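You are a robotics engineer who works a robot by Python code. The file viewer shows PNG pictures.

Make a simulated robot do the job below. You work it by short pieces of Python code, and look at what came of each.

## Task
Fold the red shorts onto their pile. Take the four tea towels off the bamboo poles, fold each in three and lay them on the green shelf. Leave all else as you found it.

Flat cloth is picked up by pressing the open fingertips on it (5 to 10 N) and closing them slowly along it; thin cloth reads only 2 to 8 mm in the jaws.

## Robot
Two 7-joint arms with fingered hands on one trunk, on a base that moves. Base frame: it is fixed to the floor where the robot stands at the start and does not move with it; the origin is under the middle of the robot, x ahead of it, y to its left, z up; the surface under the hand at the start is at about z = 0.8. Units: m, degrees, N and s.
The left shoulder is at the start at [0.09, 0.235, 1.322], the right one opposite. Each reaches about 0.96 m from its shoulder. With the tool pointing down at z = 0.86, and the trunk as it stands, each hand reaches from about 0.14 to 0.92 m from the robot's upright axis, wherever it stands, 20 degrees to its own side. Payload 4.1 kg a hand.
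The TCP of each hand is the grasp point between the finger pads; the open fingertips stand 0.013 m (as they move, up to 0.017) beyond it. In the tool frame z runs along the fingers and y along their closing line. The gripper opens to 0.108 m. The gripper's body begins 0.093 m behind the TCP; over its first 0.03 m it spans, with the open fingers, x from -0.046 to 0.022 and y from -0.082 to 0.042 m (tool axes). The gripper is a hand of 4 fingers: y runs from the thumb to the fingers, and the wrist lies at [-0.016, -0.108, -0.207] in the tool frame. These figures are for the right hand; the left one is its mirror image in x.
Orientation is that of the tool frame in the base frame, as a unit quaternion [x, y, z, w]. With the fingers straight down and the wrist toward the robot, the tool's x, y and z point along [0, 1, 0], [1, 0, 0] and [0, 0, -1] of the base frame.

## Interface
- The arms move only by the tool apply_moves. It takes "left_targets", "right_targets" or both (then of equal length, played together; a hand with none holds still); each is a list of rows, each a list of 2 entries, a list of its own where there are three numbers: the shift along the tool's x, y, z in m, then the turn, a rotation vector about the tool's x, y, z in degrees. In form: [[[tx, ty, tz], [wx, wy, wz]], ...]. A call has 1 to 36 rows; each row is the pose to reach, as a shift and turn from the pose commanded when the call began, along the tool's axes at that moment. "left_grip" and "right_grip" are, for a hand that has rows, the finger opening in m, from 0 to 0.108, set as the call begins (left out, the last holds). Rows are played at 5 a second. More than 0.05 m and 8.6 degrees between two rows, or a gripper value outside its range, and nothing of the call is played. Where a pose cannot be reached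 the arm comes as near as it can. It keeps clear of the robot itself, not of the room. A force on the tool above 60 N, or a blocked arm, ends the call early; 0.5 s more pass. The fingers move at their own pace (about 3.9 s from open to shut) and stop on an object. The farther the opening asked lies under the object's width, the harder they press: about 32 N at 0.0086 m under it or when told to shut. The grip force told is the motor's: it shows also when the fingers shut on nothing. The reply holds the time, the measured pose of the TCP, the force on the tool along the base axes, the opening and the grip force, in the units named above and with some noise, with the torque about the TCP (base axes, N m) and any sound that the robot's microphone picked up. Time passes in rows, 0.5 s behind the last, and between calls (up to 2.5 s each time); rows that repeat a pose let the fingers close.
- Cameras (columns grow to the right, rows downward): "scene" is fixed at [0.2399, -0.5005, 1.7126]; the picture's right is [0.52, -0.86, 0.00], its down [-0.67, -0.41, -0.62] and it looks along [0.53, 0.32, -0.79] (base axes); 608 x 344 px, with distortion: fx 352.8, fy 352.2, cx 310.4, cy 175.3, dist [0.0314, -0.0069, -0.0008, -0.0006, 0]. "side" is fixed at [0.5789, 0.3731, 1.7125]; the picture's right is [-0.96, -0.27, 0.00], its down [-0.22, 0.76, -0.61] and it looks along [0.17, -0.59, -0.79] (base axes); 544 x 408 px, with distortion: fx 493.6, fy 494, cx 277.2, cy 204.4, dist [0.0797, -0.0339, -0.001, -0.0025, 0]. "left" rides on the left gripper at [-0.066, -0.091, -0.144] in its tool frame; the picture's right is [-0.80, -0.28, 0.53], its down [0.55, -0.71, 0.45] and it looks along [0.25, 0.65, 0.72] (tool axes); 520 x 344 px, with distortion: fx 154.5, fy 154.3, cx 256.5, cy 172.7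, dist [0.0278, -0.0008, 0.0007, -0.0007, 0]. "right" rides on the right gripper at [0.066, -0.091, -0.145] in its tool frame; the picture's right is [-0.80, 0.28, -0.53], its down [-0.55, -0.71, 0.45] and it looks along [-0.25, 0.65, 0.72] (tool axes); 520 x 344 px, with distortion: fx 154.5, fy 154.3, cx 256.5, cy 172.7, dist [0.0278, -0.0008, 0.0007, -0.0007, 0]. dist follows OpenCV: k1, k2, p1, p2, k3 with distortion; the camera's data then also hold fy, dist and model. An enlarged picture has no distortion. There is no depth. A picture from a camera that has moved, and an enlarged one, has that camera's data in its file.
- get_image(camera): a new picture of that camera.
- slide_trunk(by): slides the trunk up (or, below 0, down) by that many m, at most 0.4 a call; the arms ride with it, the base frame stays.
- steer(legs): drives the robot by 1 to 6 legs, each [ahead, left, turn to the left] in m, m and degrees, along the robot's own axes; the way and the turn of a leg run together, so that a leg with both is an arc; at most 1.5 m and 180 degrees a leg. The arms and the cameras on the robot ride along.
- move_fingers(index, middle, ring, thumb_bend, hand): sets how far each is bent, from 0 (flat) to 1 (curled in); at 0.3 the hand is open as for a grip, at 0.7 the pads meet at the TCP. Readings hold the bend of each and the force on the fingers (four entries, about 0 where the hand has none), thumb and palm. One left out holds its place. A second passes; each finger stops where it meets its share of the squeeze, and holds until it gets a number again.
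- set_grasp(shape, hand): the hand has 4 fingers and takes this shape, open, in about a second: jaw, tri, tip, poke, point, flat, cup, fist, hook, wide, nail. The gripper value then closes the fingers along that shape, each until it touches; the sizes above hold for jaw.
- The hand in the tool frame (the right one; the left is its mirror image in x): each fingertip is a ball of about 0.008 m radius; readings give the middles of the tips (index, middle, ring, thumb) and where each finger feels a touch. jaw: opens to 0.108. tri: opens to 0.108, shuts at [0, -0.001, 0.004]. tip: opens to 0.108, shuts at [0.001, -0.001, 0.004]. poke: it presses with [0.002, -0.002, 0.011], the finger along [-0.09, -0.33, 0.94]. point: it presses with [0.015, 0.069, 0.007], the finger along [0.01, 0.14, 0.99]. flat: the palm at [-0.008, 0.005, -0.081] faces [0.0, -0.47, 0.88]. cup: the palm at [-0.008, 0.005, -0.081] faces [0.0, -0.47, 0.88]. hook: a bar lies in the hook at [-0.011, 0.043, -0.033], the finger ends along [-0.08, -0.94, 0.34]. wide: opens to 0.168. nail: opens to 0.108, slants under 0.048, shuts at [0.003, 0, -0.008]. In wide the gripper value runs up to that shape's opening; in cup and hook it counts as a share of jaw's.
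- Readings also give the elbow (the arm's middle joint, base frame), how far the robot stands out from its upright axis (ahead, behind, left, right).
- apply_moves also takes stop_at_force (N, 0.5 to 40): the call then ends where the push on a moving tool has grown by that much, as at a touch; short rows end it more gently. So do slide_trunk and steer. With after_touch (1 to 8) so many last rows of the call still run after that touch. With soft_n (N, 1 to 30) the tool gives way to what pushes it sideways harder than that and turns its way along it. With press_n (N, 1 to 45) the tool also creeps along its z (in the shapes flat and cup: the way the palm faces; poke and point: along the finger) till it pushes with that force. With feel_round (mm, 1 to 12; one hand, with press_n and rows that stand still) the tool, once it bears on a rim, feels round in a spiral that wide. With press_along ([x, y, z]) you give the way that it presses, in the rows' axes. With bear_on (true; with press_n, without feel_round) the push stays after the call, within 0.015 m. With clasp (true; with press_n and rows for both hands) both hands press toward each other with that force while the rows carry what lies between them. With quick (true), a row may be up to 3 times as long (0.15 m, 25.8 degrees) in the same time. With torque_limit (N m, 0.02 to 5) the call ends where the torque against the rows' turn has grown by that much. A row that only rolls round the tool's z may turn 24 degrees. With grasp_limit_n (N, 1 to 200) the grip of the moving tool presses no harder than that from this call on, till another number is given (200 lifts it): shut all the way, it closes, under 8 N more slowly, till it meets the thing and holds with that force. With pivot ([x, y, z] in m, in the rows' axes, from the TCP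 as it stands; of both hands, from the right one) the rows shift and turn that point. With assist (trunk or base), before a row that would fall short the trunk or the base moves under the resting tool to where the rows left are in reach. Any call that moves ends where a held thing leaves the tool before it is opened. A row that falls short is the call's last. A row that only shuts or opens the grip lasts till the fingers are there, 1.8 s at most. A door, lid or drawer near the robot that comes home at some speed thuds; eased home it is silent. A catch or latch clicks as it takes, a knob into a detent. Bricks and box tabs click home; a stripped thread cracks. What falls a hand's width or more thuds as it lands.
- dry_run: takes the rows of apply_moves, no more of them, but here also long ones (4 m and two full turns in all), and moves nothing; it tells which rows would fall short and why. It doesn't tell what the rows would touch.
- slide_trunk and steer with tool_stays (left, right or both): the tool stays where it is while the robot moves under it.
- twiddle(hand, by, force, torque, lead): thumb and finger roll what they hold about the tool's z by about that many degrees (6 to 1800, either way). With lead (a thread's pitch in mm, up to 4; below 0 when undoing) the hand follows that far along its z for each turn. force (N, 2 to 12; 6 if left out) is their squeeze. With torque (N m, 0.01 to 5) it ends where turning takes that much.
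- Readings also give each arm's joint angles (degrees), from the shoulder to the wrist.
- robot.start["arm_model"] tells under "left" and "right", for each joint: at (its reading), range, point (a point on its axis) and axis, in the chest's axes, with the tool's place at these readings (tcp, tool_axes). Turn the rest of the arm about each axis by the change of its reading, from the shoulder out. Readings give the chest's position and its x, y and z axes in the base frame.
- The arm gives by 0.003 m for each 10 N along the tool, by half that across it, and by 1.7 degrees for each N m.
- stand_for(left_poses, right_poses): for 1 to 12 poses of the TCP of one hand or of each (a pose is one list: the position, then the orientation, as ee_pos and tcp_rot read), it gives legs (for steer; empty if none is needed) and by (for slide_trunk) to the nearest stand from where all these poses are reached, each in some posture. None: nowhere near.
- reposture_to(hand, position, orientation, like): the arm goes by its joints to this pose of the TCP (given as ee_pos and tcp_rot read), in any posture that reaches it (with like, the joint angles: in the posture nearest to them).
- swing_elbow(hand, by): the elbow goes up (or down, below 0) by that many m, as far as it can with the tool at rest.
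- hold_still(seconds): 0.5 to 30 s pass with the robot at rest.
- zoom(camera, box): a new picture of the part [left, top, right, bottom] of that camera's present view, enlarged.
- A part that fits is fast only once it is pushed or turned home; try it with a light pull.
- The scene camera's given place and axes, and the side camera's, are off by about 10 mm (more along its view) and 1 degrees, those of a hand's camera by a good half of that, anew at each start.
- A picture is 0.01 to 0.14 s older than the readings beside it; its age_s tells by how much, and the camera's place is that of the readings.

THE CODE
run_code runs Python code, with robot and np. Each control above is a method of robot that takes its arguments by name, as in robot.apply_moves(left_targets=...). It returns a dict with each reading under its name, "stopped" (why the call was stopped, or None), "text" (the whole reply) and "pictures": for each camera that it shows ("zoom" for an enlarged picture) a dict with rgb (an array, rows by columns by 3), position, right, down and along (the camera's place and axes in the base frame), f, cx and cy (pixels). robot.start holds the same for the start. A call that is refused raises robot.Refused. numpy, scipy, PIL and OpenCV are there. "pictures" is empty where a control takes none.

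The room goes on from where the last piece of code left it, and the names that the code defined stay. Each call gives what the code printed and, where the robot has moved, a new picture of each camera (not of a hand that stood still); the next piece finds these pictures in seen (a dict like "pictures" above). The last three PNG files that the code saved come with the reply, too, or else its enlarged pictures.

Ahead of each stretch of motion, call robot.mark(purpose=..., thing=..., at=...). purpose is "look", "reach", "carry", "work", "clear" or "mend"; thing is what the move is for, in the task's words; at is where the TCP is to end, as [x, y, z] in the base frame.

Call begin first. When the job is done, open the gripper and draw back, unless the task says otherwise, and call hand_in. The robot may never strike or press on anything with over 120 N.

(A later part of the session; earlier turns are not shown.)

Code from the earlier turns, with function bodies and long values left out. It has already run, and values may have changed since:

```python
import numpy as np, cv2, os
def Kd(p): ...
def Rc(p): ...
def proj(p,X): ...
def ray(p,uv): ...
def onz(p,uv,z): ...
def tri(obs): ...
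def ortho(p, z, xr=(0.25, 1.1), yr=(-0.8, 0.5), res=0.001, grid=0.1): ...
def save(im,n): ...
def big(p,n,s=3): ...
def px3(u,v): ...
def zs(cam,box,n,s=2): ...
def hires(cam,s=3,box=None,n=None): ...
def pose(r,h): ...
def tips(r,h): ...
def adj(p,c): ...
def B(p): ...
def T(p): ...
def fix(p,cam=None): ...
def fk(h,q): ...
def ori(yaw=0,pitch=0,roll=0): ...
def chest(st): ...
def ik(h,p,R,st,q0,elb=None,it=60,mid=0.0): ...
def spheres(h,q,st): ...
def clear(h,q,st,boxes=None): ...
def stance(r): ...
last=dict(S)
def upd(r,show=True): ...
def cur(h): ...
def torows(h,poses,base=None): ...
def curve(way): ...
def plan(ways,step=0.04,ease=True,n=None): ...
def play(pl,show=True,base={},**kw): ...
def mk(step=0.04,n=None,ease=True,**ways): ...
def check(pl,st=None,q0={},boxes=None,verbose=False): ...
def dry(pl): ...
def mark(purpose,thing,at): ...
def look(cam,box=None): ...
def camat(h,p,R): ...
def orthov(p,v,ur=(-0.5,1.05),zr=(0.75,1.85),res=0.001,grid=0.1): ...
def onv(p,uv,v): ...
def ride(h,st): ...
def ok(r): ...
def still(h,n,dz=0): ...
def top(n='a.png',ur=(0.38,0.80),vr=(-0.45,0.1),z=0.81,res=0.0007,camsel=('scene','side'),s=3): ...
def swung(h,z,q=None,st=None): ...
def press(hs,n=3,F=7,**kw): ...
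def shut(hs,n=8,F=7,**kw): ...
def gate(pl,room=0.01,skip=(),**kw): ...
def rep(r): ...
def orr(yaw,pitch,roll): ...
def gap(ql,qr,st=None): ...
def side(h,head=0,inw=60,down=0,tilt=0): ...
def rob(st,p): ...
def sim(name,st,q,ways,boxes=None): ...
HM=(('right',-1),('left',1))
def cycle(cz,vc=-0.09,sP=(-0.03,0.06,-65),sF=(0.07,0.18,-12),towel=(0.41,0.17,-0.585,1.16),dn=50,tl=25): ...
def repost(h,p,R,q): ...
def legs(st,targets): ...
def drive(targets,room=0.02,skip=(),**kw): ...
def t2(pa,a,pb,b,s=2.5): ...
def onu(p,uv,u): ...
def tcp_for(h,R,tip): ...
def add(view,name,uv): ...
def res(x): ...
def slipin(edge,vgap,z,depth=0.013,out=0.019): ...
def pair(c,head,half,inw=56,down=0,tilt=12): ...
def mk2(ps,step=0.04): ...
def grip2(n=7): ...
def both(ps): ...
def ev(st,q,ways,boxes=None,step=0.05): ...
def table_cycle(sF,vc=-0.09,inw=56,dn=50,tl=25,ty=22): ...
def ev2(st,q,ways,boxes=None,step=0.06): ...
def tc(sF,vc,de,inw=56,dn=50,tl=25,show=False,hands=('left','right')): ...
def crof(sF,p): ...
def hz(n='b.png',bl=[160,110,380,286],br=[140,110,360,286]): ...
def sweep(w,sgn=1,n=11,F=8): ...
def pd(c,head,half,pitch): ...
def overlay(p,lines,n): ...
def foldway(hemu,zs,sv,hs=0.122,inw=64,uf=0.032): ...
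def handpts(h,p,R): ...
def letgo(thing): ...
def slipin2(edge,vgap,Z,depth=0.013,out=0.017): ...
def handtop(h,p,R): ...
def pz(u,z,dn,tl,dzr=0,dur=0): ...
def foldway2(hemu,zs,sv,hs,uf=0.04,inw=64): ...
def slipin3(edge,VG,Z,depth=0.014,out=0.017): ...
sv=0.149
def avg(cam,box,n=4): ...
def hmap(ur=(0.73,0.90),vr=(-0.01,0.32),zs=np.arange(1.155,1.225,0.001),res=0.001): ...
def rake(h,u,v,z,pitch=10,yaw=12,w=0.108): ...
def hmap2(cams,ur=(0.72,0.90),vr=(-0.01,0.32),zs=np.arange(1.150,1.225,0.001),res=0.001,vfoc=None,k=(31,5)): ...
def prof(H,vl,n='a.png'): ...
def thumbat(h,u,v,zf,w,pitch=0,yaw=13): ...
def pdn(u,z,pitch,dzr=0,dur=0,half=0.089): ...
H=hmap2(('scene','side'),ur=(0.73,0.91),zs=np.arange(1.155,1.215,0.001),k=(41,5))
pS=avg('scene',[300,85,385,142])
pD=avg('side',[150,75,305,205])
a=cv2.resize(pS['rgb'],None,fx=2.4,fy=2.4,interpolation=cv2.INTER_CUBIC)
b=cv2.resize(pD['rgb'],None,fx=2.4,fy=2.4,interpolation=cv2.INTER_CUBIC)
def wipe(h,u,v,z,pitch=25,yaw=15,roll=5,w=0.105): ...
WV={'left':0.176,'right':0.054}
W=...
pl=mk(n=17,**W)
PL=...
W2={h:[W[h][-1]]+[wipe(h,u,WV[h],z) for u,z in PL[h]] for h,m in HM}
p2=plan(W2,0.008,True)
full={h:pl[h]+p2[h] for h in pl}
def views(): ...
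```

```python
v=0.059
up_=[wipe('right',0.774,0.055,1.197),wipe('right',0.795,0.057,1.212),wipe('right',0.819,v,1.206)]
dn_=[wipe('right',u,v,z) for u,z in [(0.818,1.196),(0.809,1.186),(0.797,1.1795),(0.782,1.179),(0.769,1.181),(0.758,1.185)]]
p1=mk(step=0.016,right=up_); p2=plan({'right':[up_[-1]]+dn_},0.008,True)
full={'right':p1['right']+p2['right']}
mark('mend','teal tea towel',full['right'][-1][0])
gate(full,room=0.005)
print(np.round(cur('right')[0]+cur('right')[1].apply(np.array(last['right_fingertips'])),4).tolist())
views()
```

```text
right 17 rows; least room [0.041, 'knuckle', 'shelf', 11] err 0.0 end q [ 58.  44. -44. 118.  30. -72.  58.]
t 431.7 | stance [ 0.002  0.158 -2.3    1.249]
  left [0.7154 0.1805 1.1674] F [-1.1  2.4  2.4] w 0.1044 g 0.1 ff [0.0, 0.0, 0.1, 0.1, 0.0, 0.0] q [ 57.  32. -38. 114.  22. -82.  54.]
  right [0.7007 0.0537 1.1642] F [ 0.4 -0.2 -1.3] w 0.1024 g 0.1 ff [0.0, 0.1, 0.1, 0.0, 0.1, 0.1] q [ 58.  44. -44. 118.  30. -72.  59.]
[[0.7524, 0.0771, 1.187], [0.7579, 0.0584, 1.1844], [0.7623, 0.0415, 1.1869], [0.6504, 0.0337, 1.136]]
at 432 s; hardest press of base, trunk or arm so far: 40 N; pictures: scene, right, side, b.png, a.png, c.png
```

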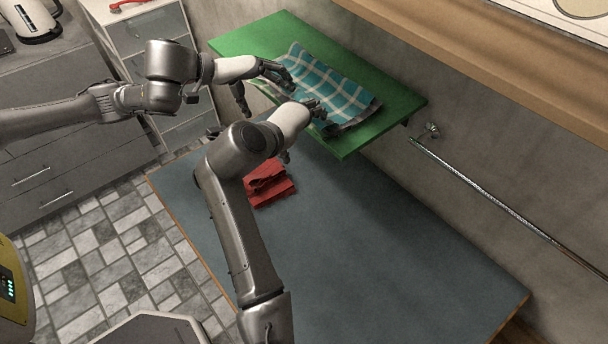

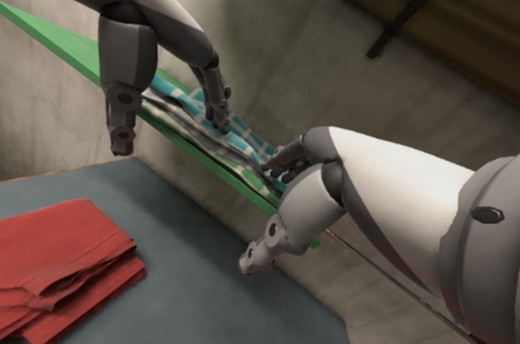

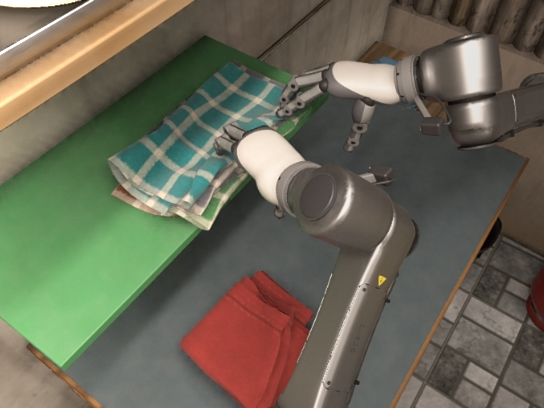

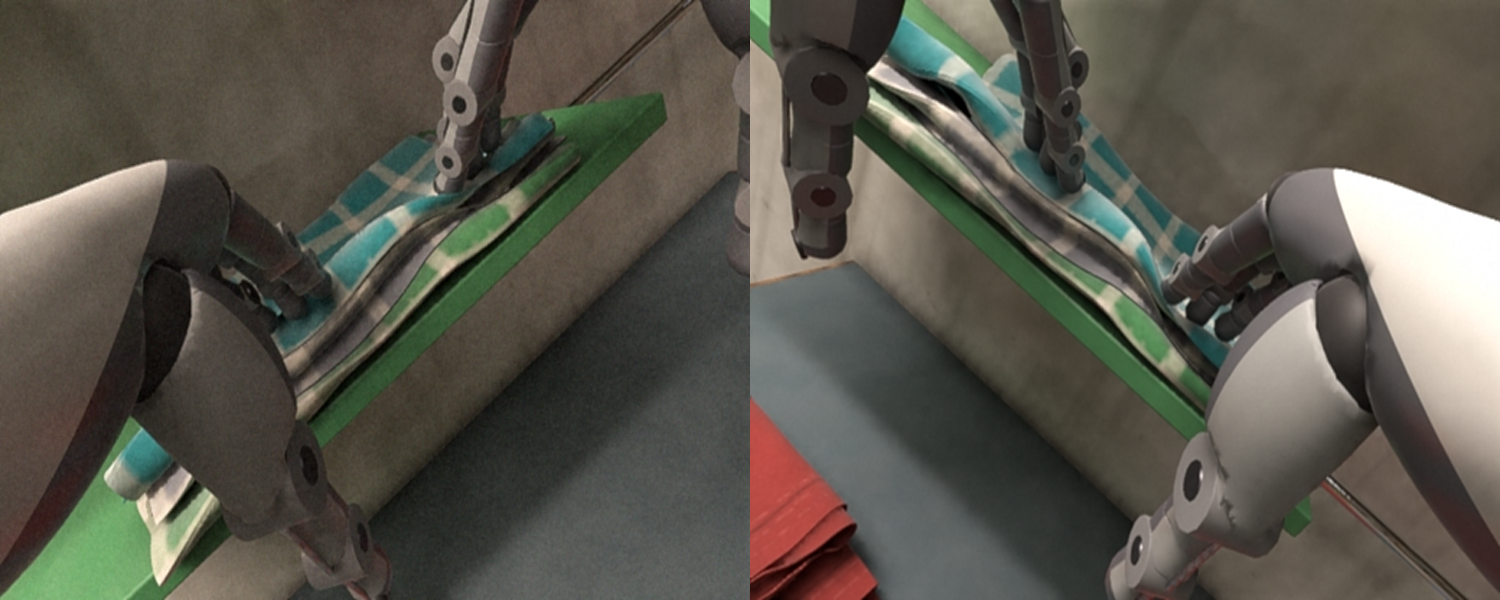

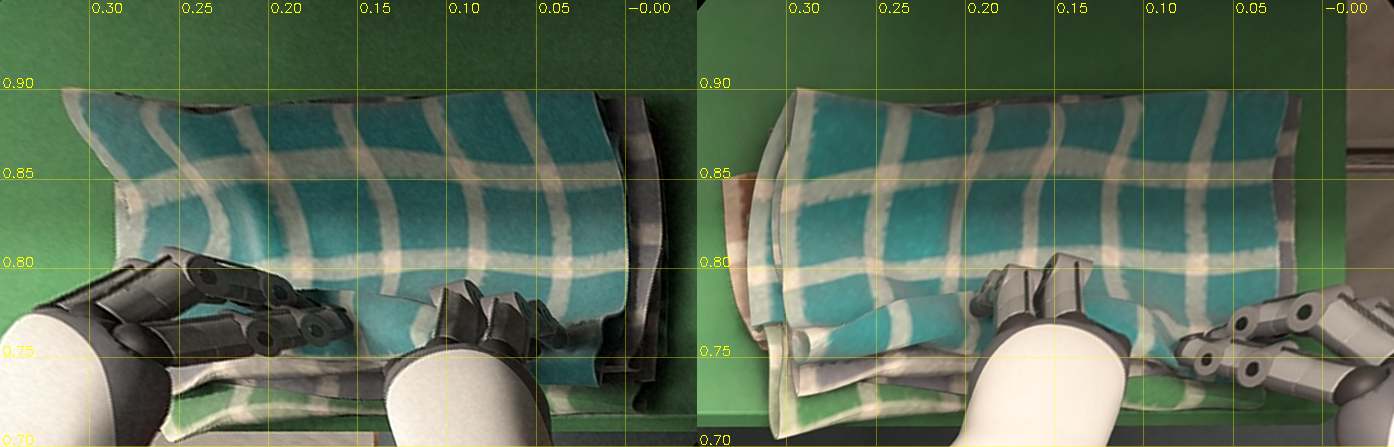

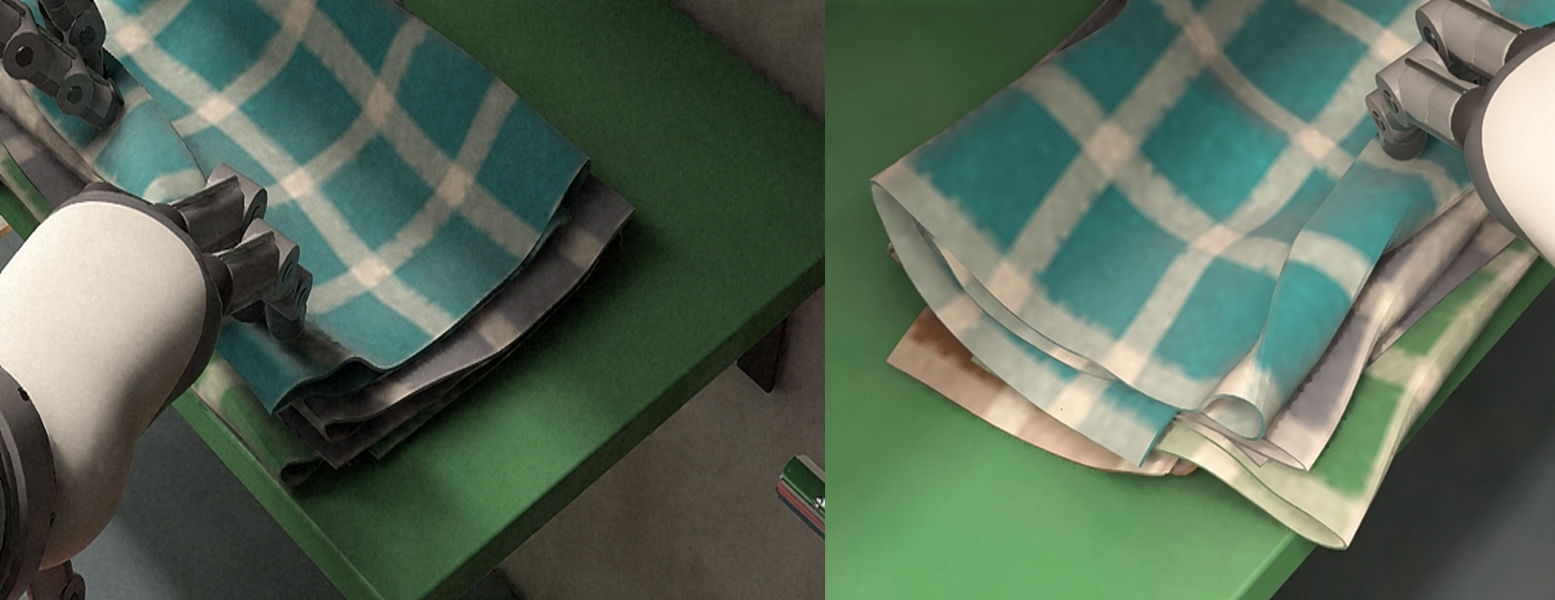

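```python
dn_=[wipe('left',u,0.176,z) for u,z in [(0.770,1.1835),(0.762,1.1845),(0.754,1.188)]]
mark('mend','teal tea towel',dn_[-1][0])
gate(mk(step=0.006,left=dn_),room=0.005)
views()
```

```text
left 6 rows; least room [0.048, 'knuckle', 'shelf', 1] err 0.0 end q [ 56.  32. -39. 117.  22. -84.  55.]
t 433.2 | stance [ 0.002  0.158 -2.3    1.249]
  left [0.6965 0.182  1.1667] F [ 2.6 -0.8  0.7] w 0.1044 g 0.1 ff [0.1, 0.1, 0.1, 0.1, 0.0, 0.0] q [ 56.  32. -38. 118.  22. -85.  55.]
  right [0.701  0.0537 1.1641] F [ 0.3 -0.2 -1.1] w 0.1024 g 0.1 ff [0.0, 0.0, 0.0, 0.0, 0.0, 0.1] q [ 58.  44. -44. 118.  30. -72.  58.]
at 433 s; hardest press of base, trunk or arm so far: 40 N; pictures: scene, left, side, b.png, a.png, c.png
```

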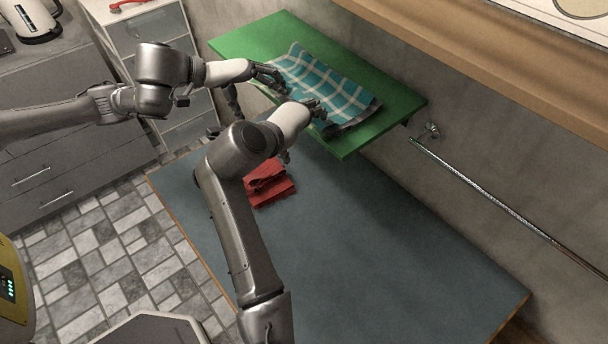

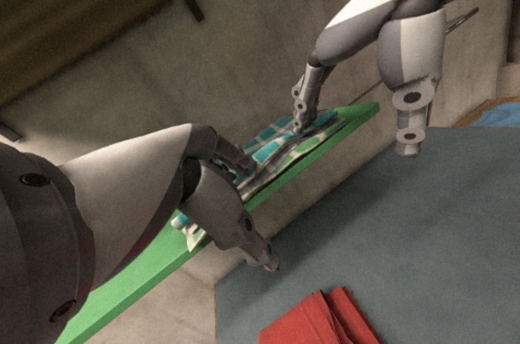

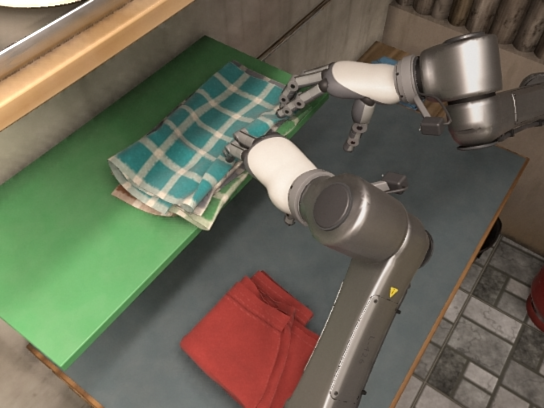

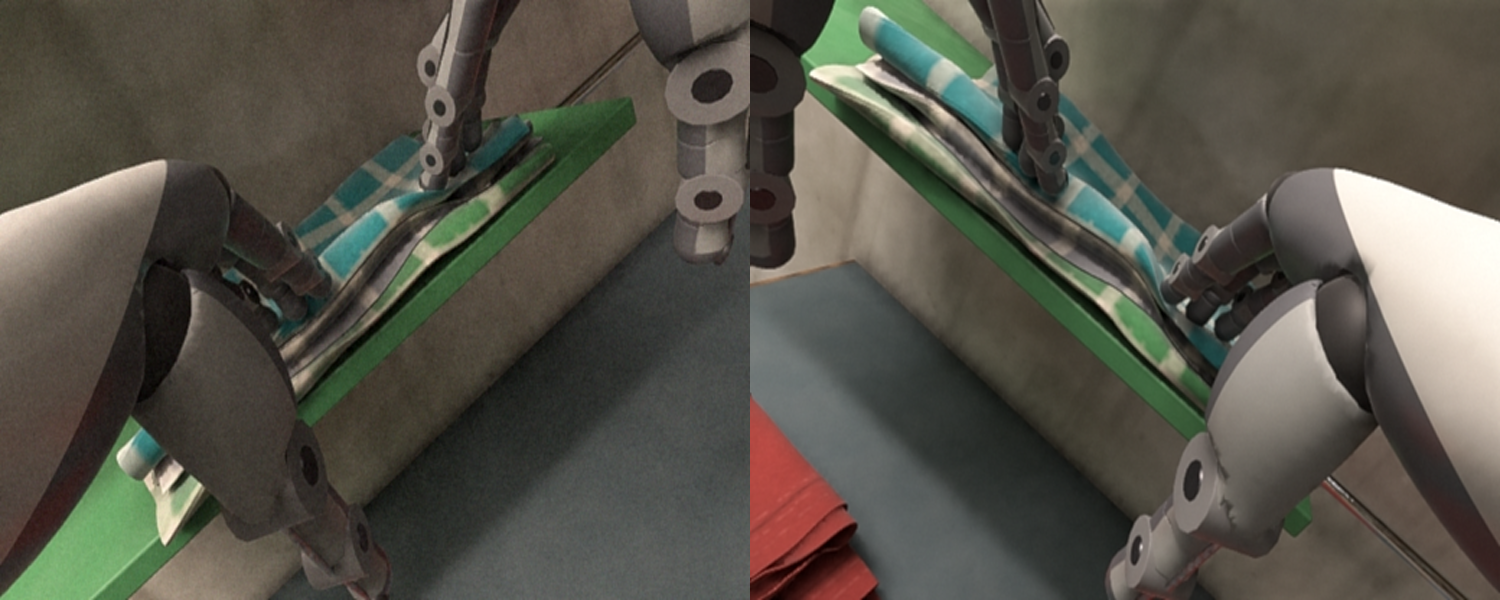

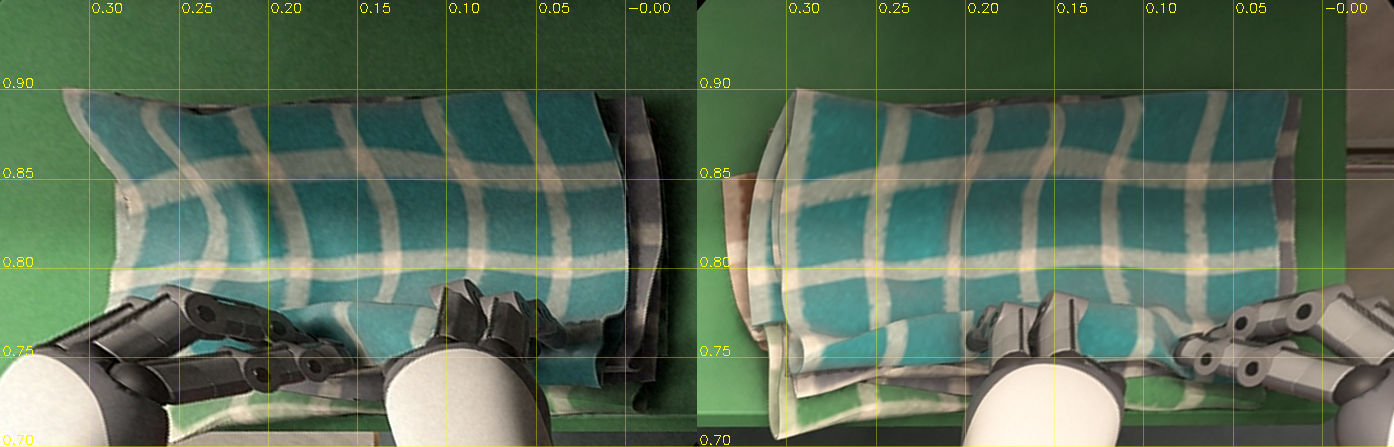

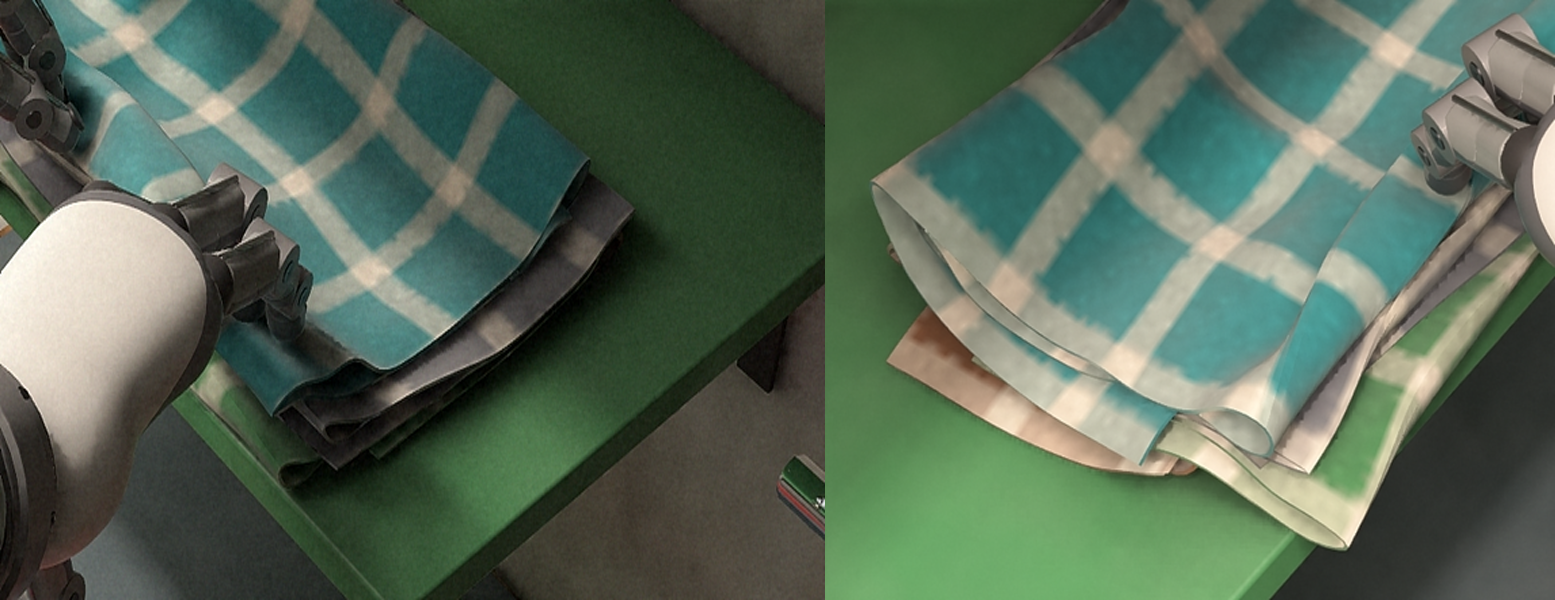

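```python
pl={}
for h,m in HM:
    p,R=cur(h)
    pl[h]=[(p+np.array([du,m*dv,dz]),R) for du,dv,dz in [(0,0,0.002),(-0.001,0,0.005),(-0.002,0,0.009),(-0.003,0,0.014),(-0.005,0.001,0.021),(-0.008,0.003,0.030),(-0.013,0.007,0.039),(-0.017,0.010,0.044)]]
mark('clear','teal tea towel',pl['left'][-1][0])
gate(pl,room=0.005)
views()
```

```text
right 8 rows; least room [0.055, 'knuckle', 'shelf', 0] err 0.0 end q [ 61.  47. -41. 121.  36. -75.  59.]
left 8 rows; least room [0.059, 'knuckle', 'shelf', 0] err 0.0 end q [ 59.  34. -35. 121.  27. -90.  56.]
t 435.9 | stance [ 0.002  0.158 -2.3    1.249]
  left [0.6786 0.1925 1.2109] F [1.7 1.5 0.1] w 0.1044 g 0.0 ff [0.1, 0.1, 0.0, 0.0, 0.1, 0.1] q [ 59.  34. -35. 122.  27. -91.  56.]
  right [0.6838 0.0443 1.2083] F [ 0.3  0.5 -0.7] w 0.1024 g 0.1 ff [0.0, 0.0, 0.0, 0.0, 0.0, 0.0] q [ 62.  47. -42. 122.  36. -76.  59.]
at 436 s; hardest press of base, trunk or arm so far: 40 N; pictures: scene, right, left, side, b.png, a.png, c.png
```

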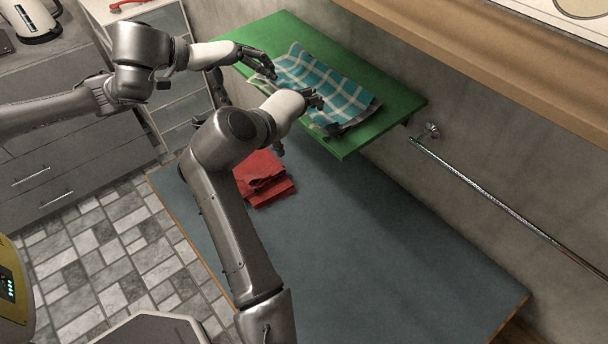

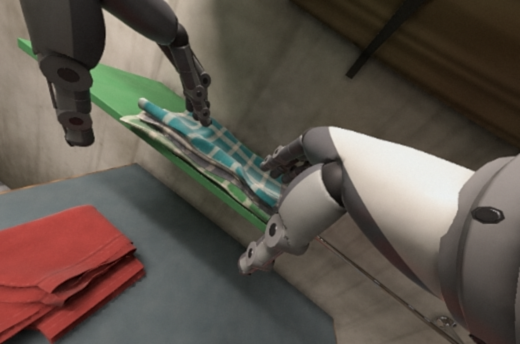

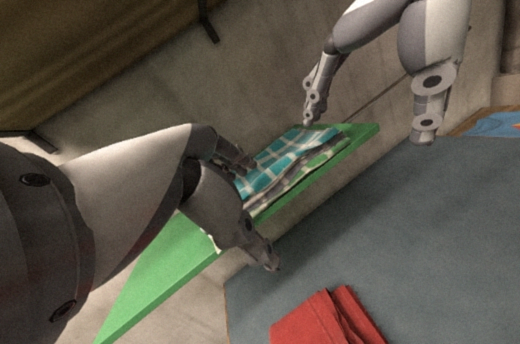

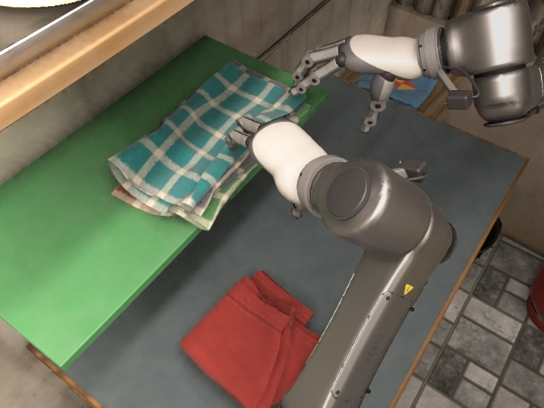

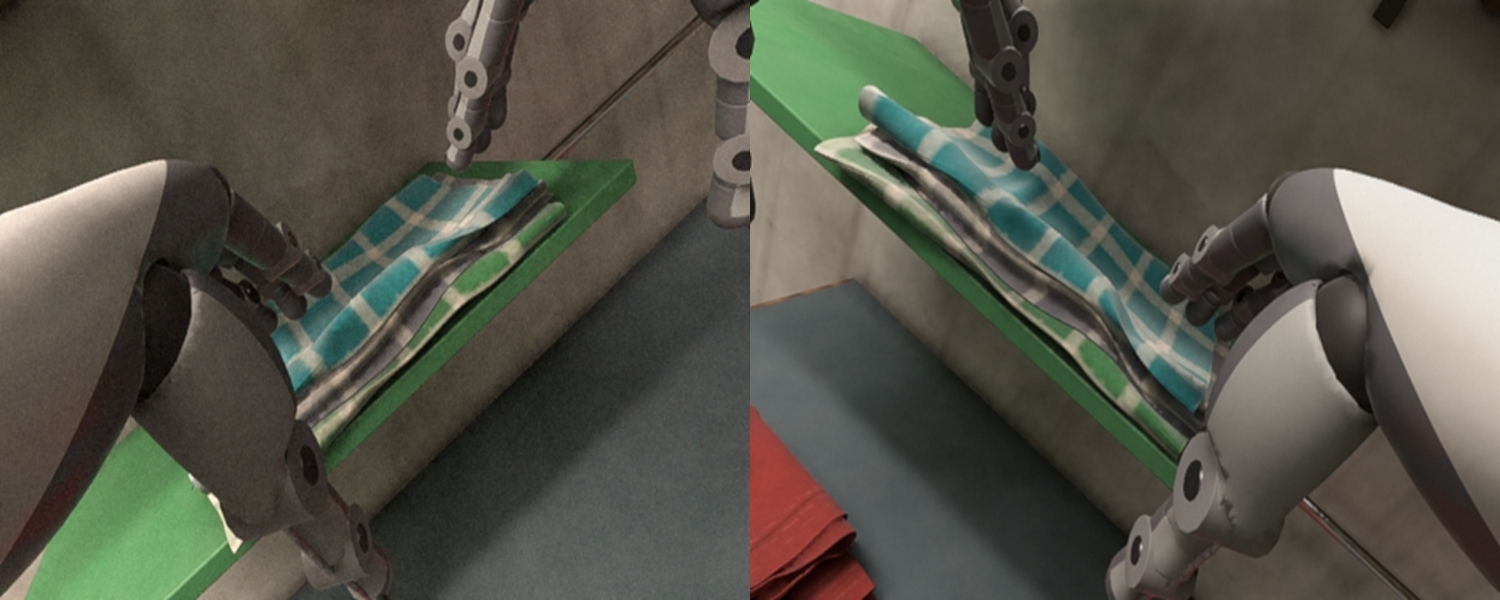

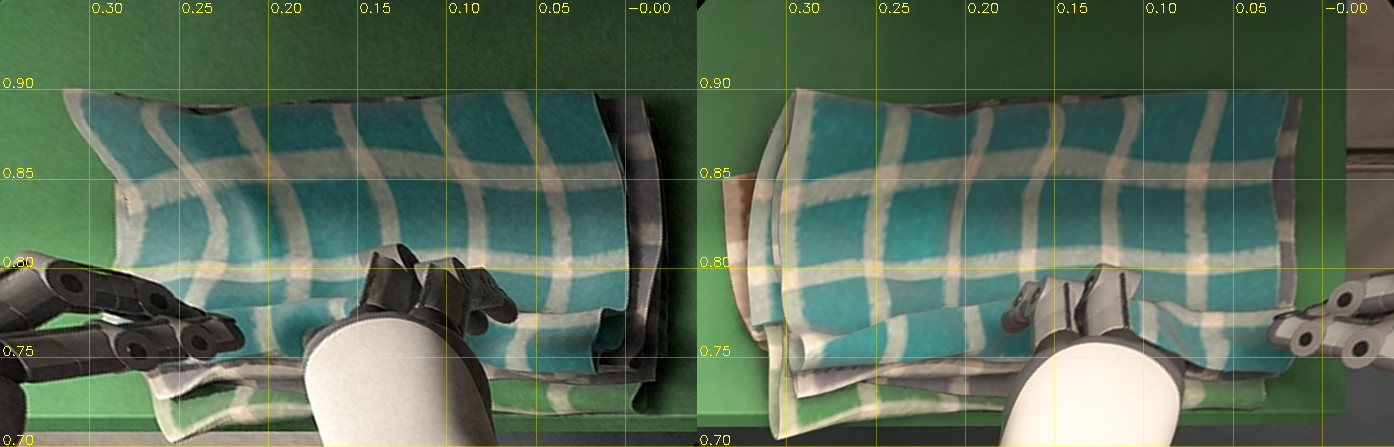

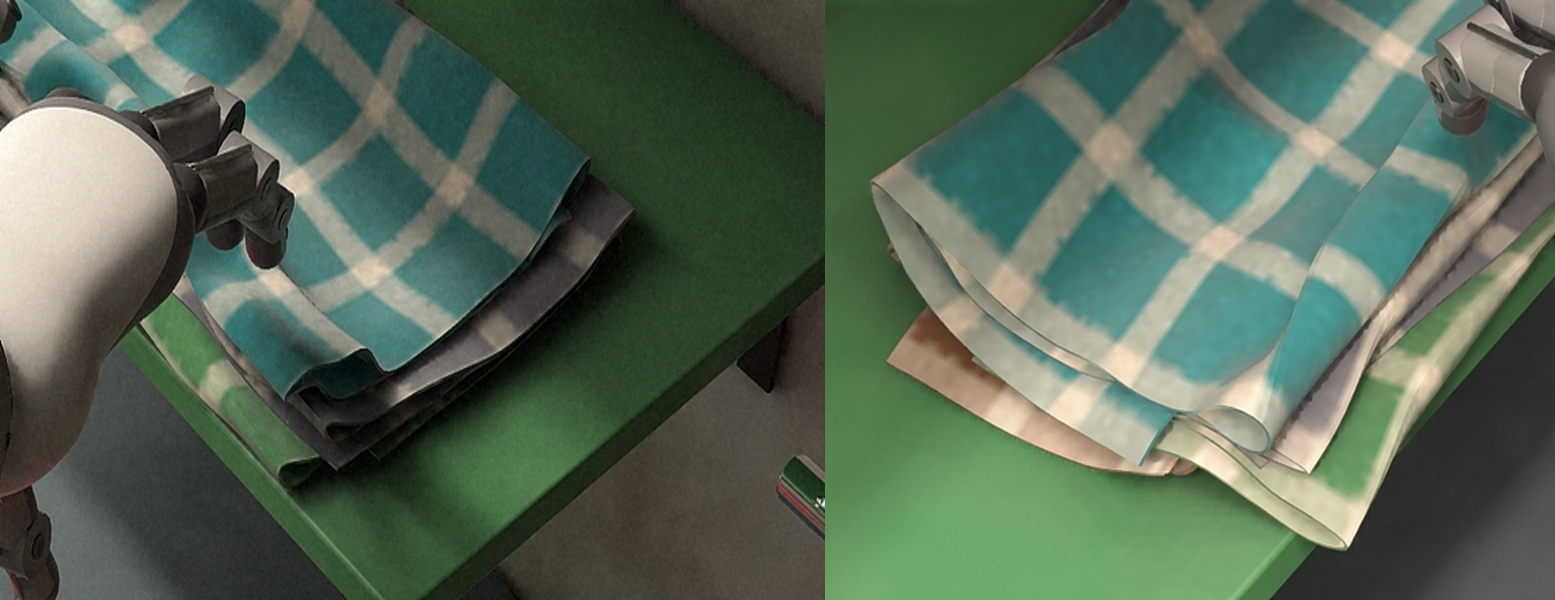

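```python
W={h:[(np.array([0.615,sv+m*0.19,1.245]),ori(-m*8,38))] for h,m in HM}
mark('clear','tea towels',W['left'][-1][0])
gate(mk(step=0.03,**W),room=0.01,left_grip=0.108,right_grip=0.108)
top('a.png',ur=(0.68,1.03),vr=(-0.07,0.40),z=1.17)
top('b.png',ur=(0.45,0.85),vr=(0.05,0.50),z=0.85)
pS=avg('scene',[230,25,400,155]); pD=avg('side',[90,45,330,240])
save(np.hstack([cv2.resize(pS['rgb'],None,fx=650/pS['rgb'].shape[0],fy=650/pS['rgb'].shape[0],interpolation=cv2.INTER_CUBIC)[:649],cv2.resize(pD['rgb'],None,fx=650/pD['rgb'].shape[0],fy=650/pD['rgb'].shape[0],interpolation=cv2.INTER_CUBIC)[:649]]),'c.png')
```

```text
right 7 rows; least room [0.107, 'knuckle', 'shelf', 0] err 0.0 end q [ 51.  58. -36. 139.  20. -81.  66.]
left 7 rows; least room [0.111, 'knuckle', 'shelf', 0] err 0.0 end q [ 45.  49. -26. 141.  18. -93.  56.]
t 438.3 | stance [ 0.001  0.158 -2.3    1.25 ]
  left [0.6143 0.3394 1.2449] F [-0.7  0.4  2. ] w 0.1078 g 0.0 ff [0.0, 0.0, 0.0, 0.1, 0.1, 0.1] q [ 45.  49. -25. 142.  18. -93.  56.]
  right [ 0.6146 -0.0414  1.2446] F [-0.6 -0.3 -0.6] w 0.1056 g 0.0 ff [0.0, 0.0, 0.0, 0.1, 0.0, 0.0] q [ 51.  58. -36. 140.  20. -82.  66.]
at 438 s; hardest press of base, trunk or arm so far: 40 N; pictures: scene, right, left, side, a.png, b.png
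```

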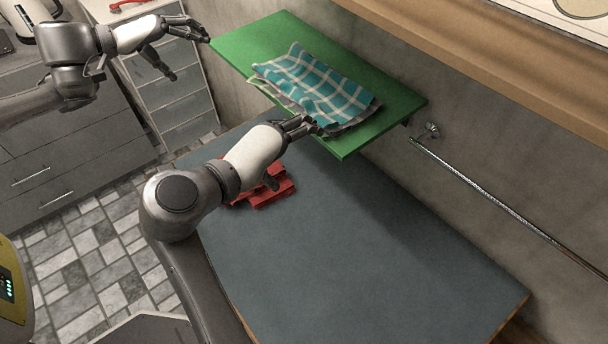

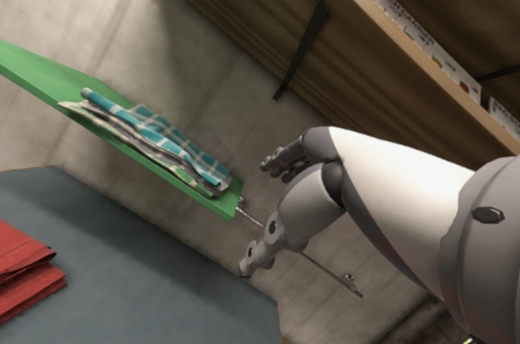

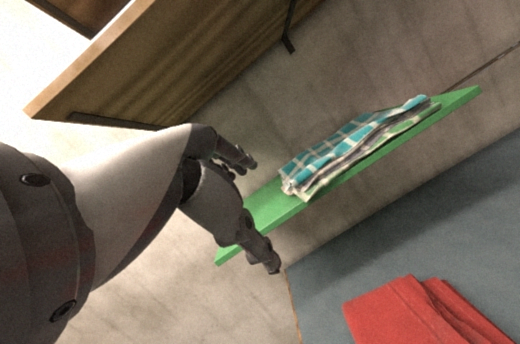

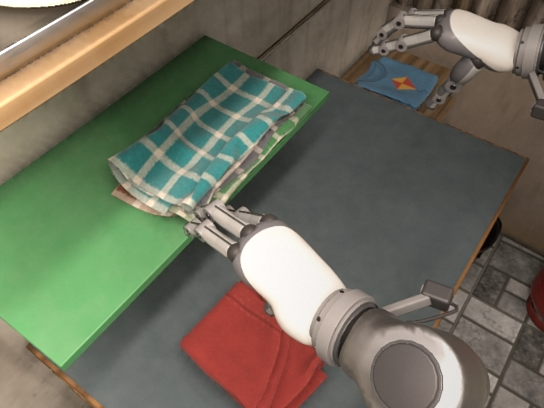

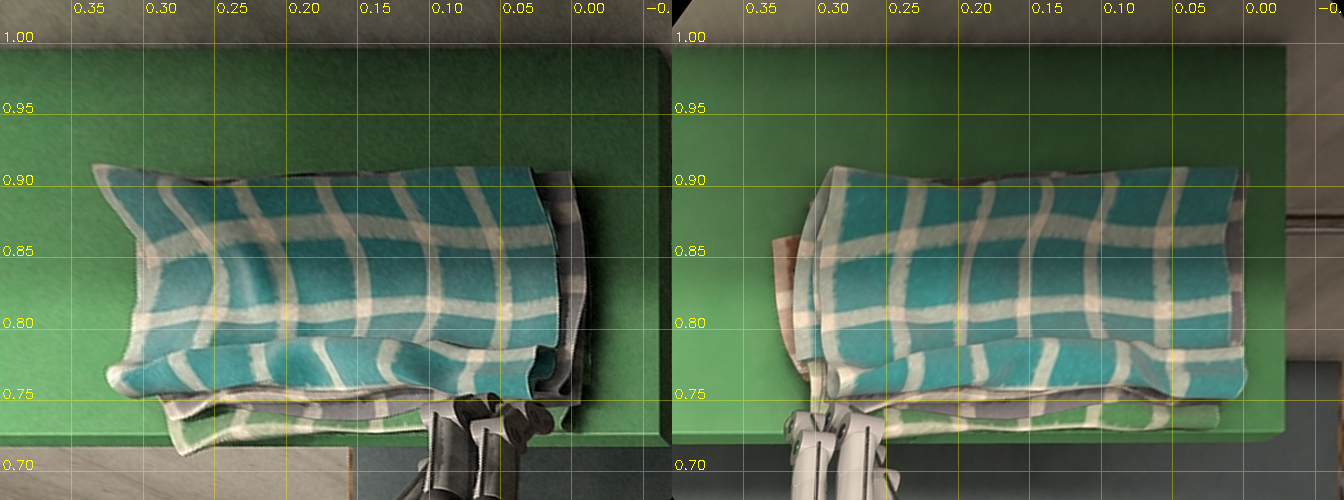

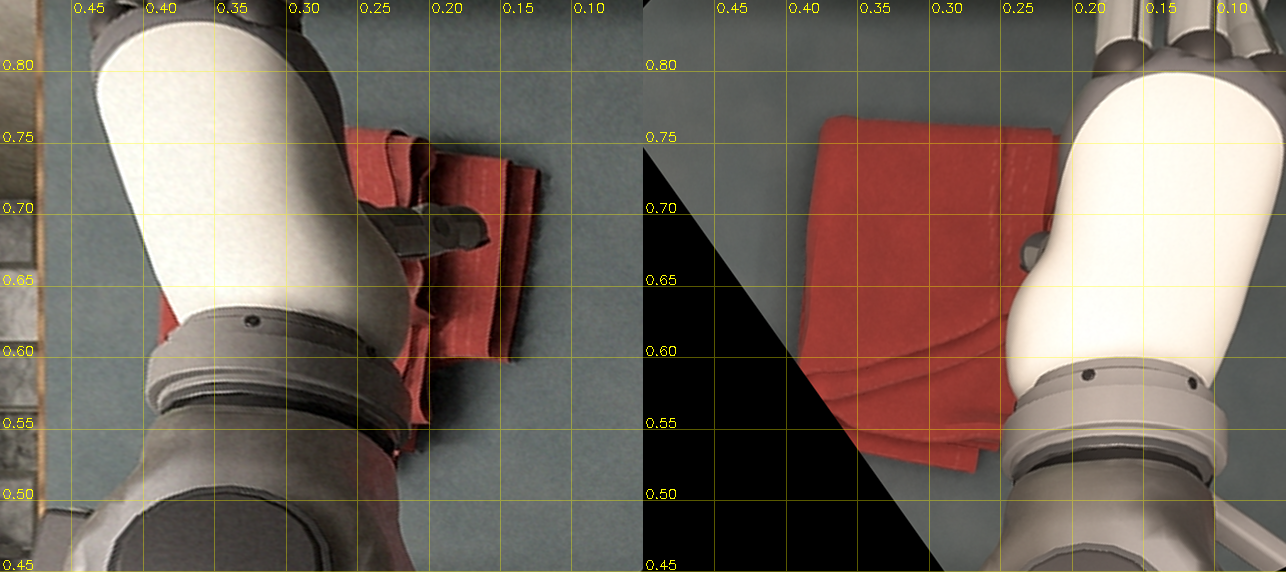

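```python
def fit(im,H=600): return cv2.resize(im,(int(im.shape[1]*H/im.shape[0]),H),interpolation=cv2.INTER_CUBIC)
save(np.hstack([fit(avg('scene',[235,30,395,150])['rgb']),fit(avg('side',[95,50,325,235])['rgb'])]),'f1.png')
save(np.hstack([fit(avg('left',[265,80,455,215])['rgb'],560),fit(avg('right',[50,75,245,210])['rgb'],560)]),'f2.png')
H=hmap2(('scene','side'),ur=(0.725,0.915),zs=np.arange(1.155,1.215,0.001),k=(41,5))
prof(H,(0.25,0.20,0.16,0.12,0.08,0.04),'f3.png')
```

```text
at 438 s; hardest press of base, trunk or arm so far: 40 N; pictures: f1.png, f2.png, f3.png
```

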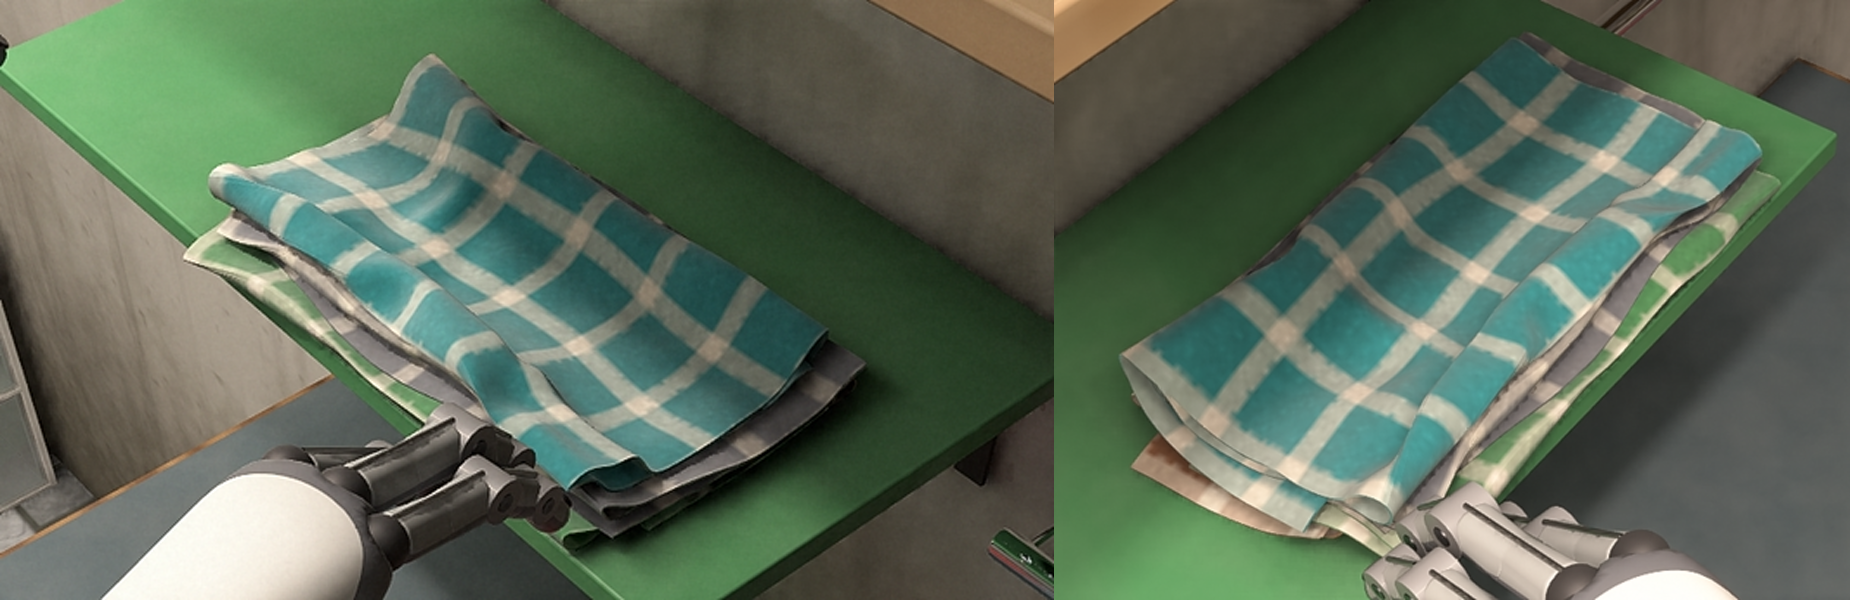

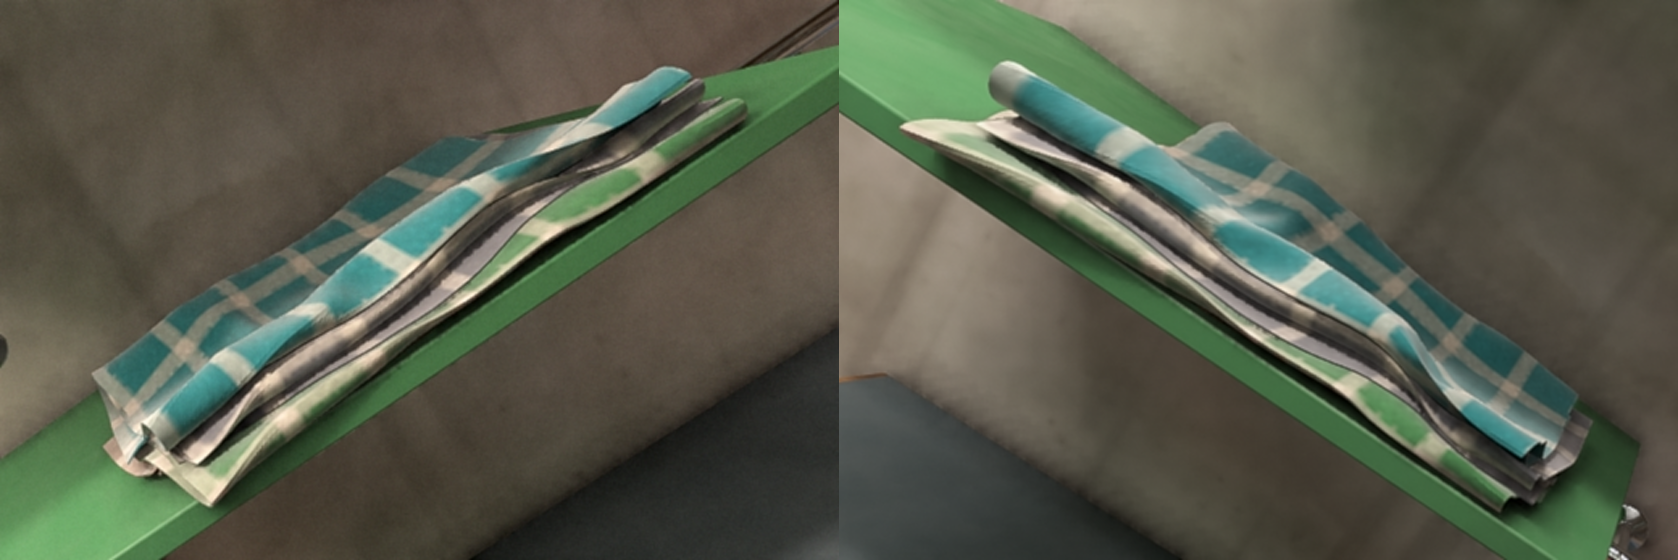

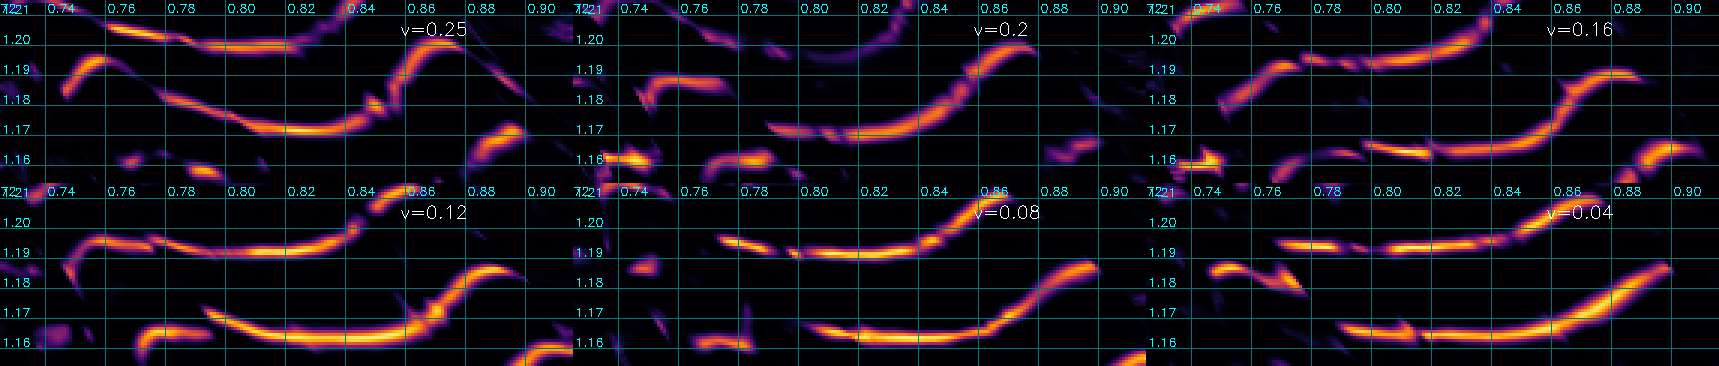

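Request:
hand_in()

```text
Handed in.
```

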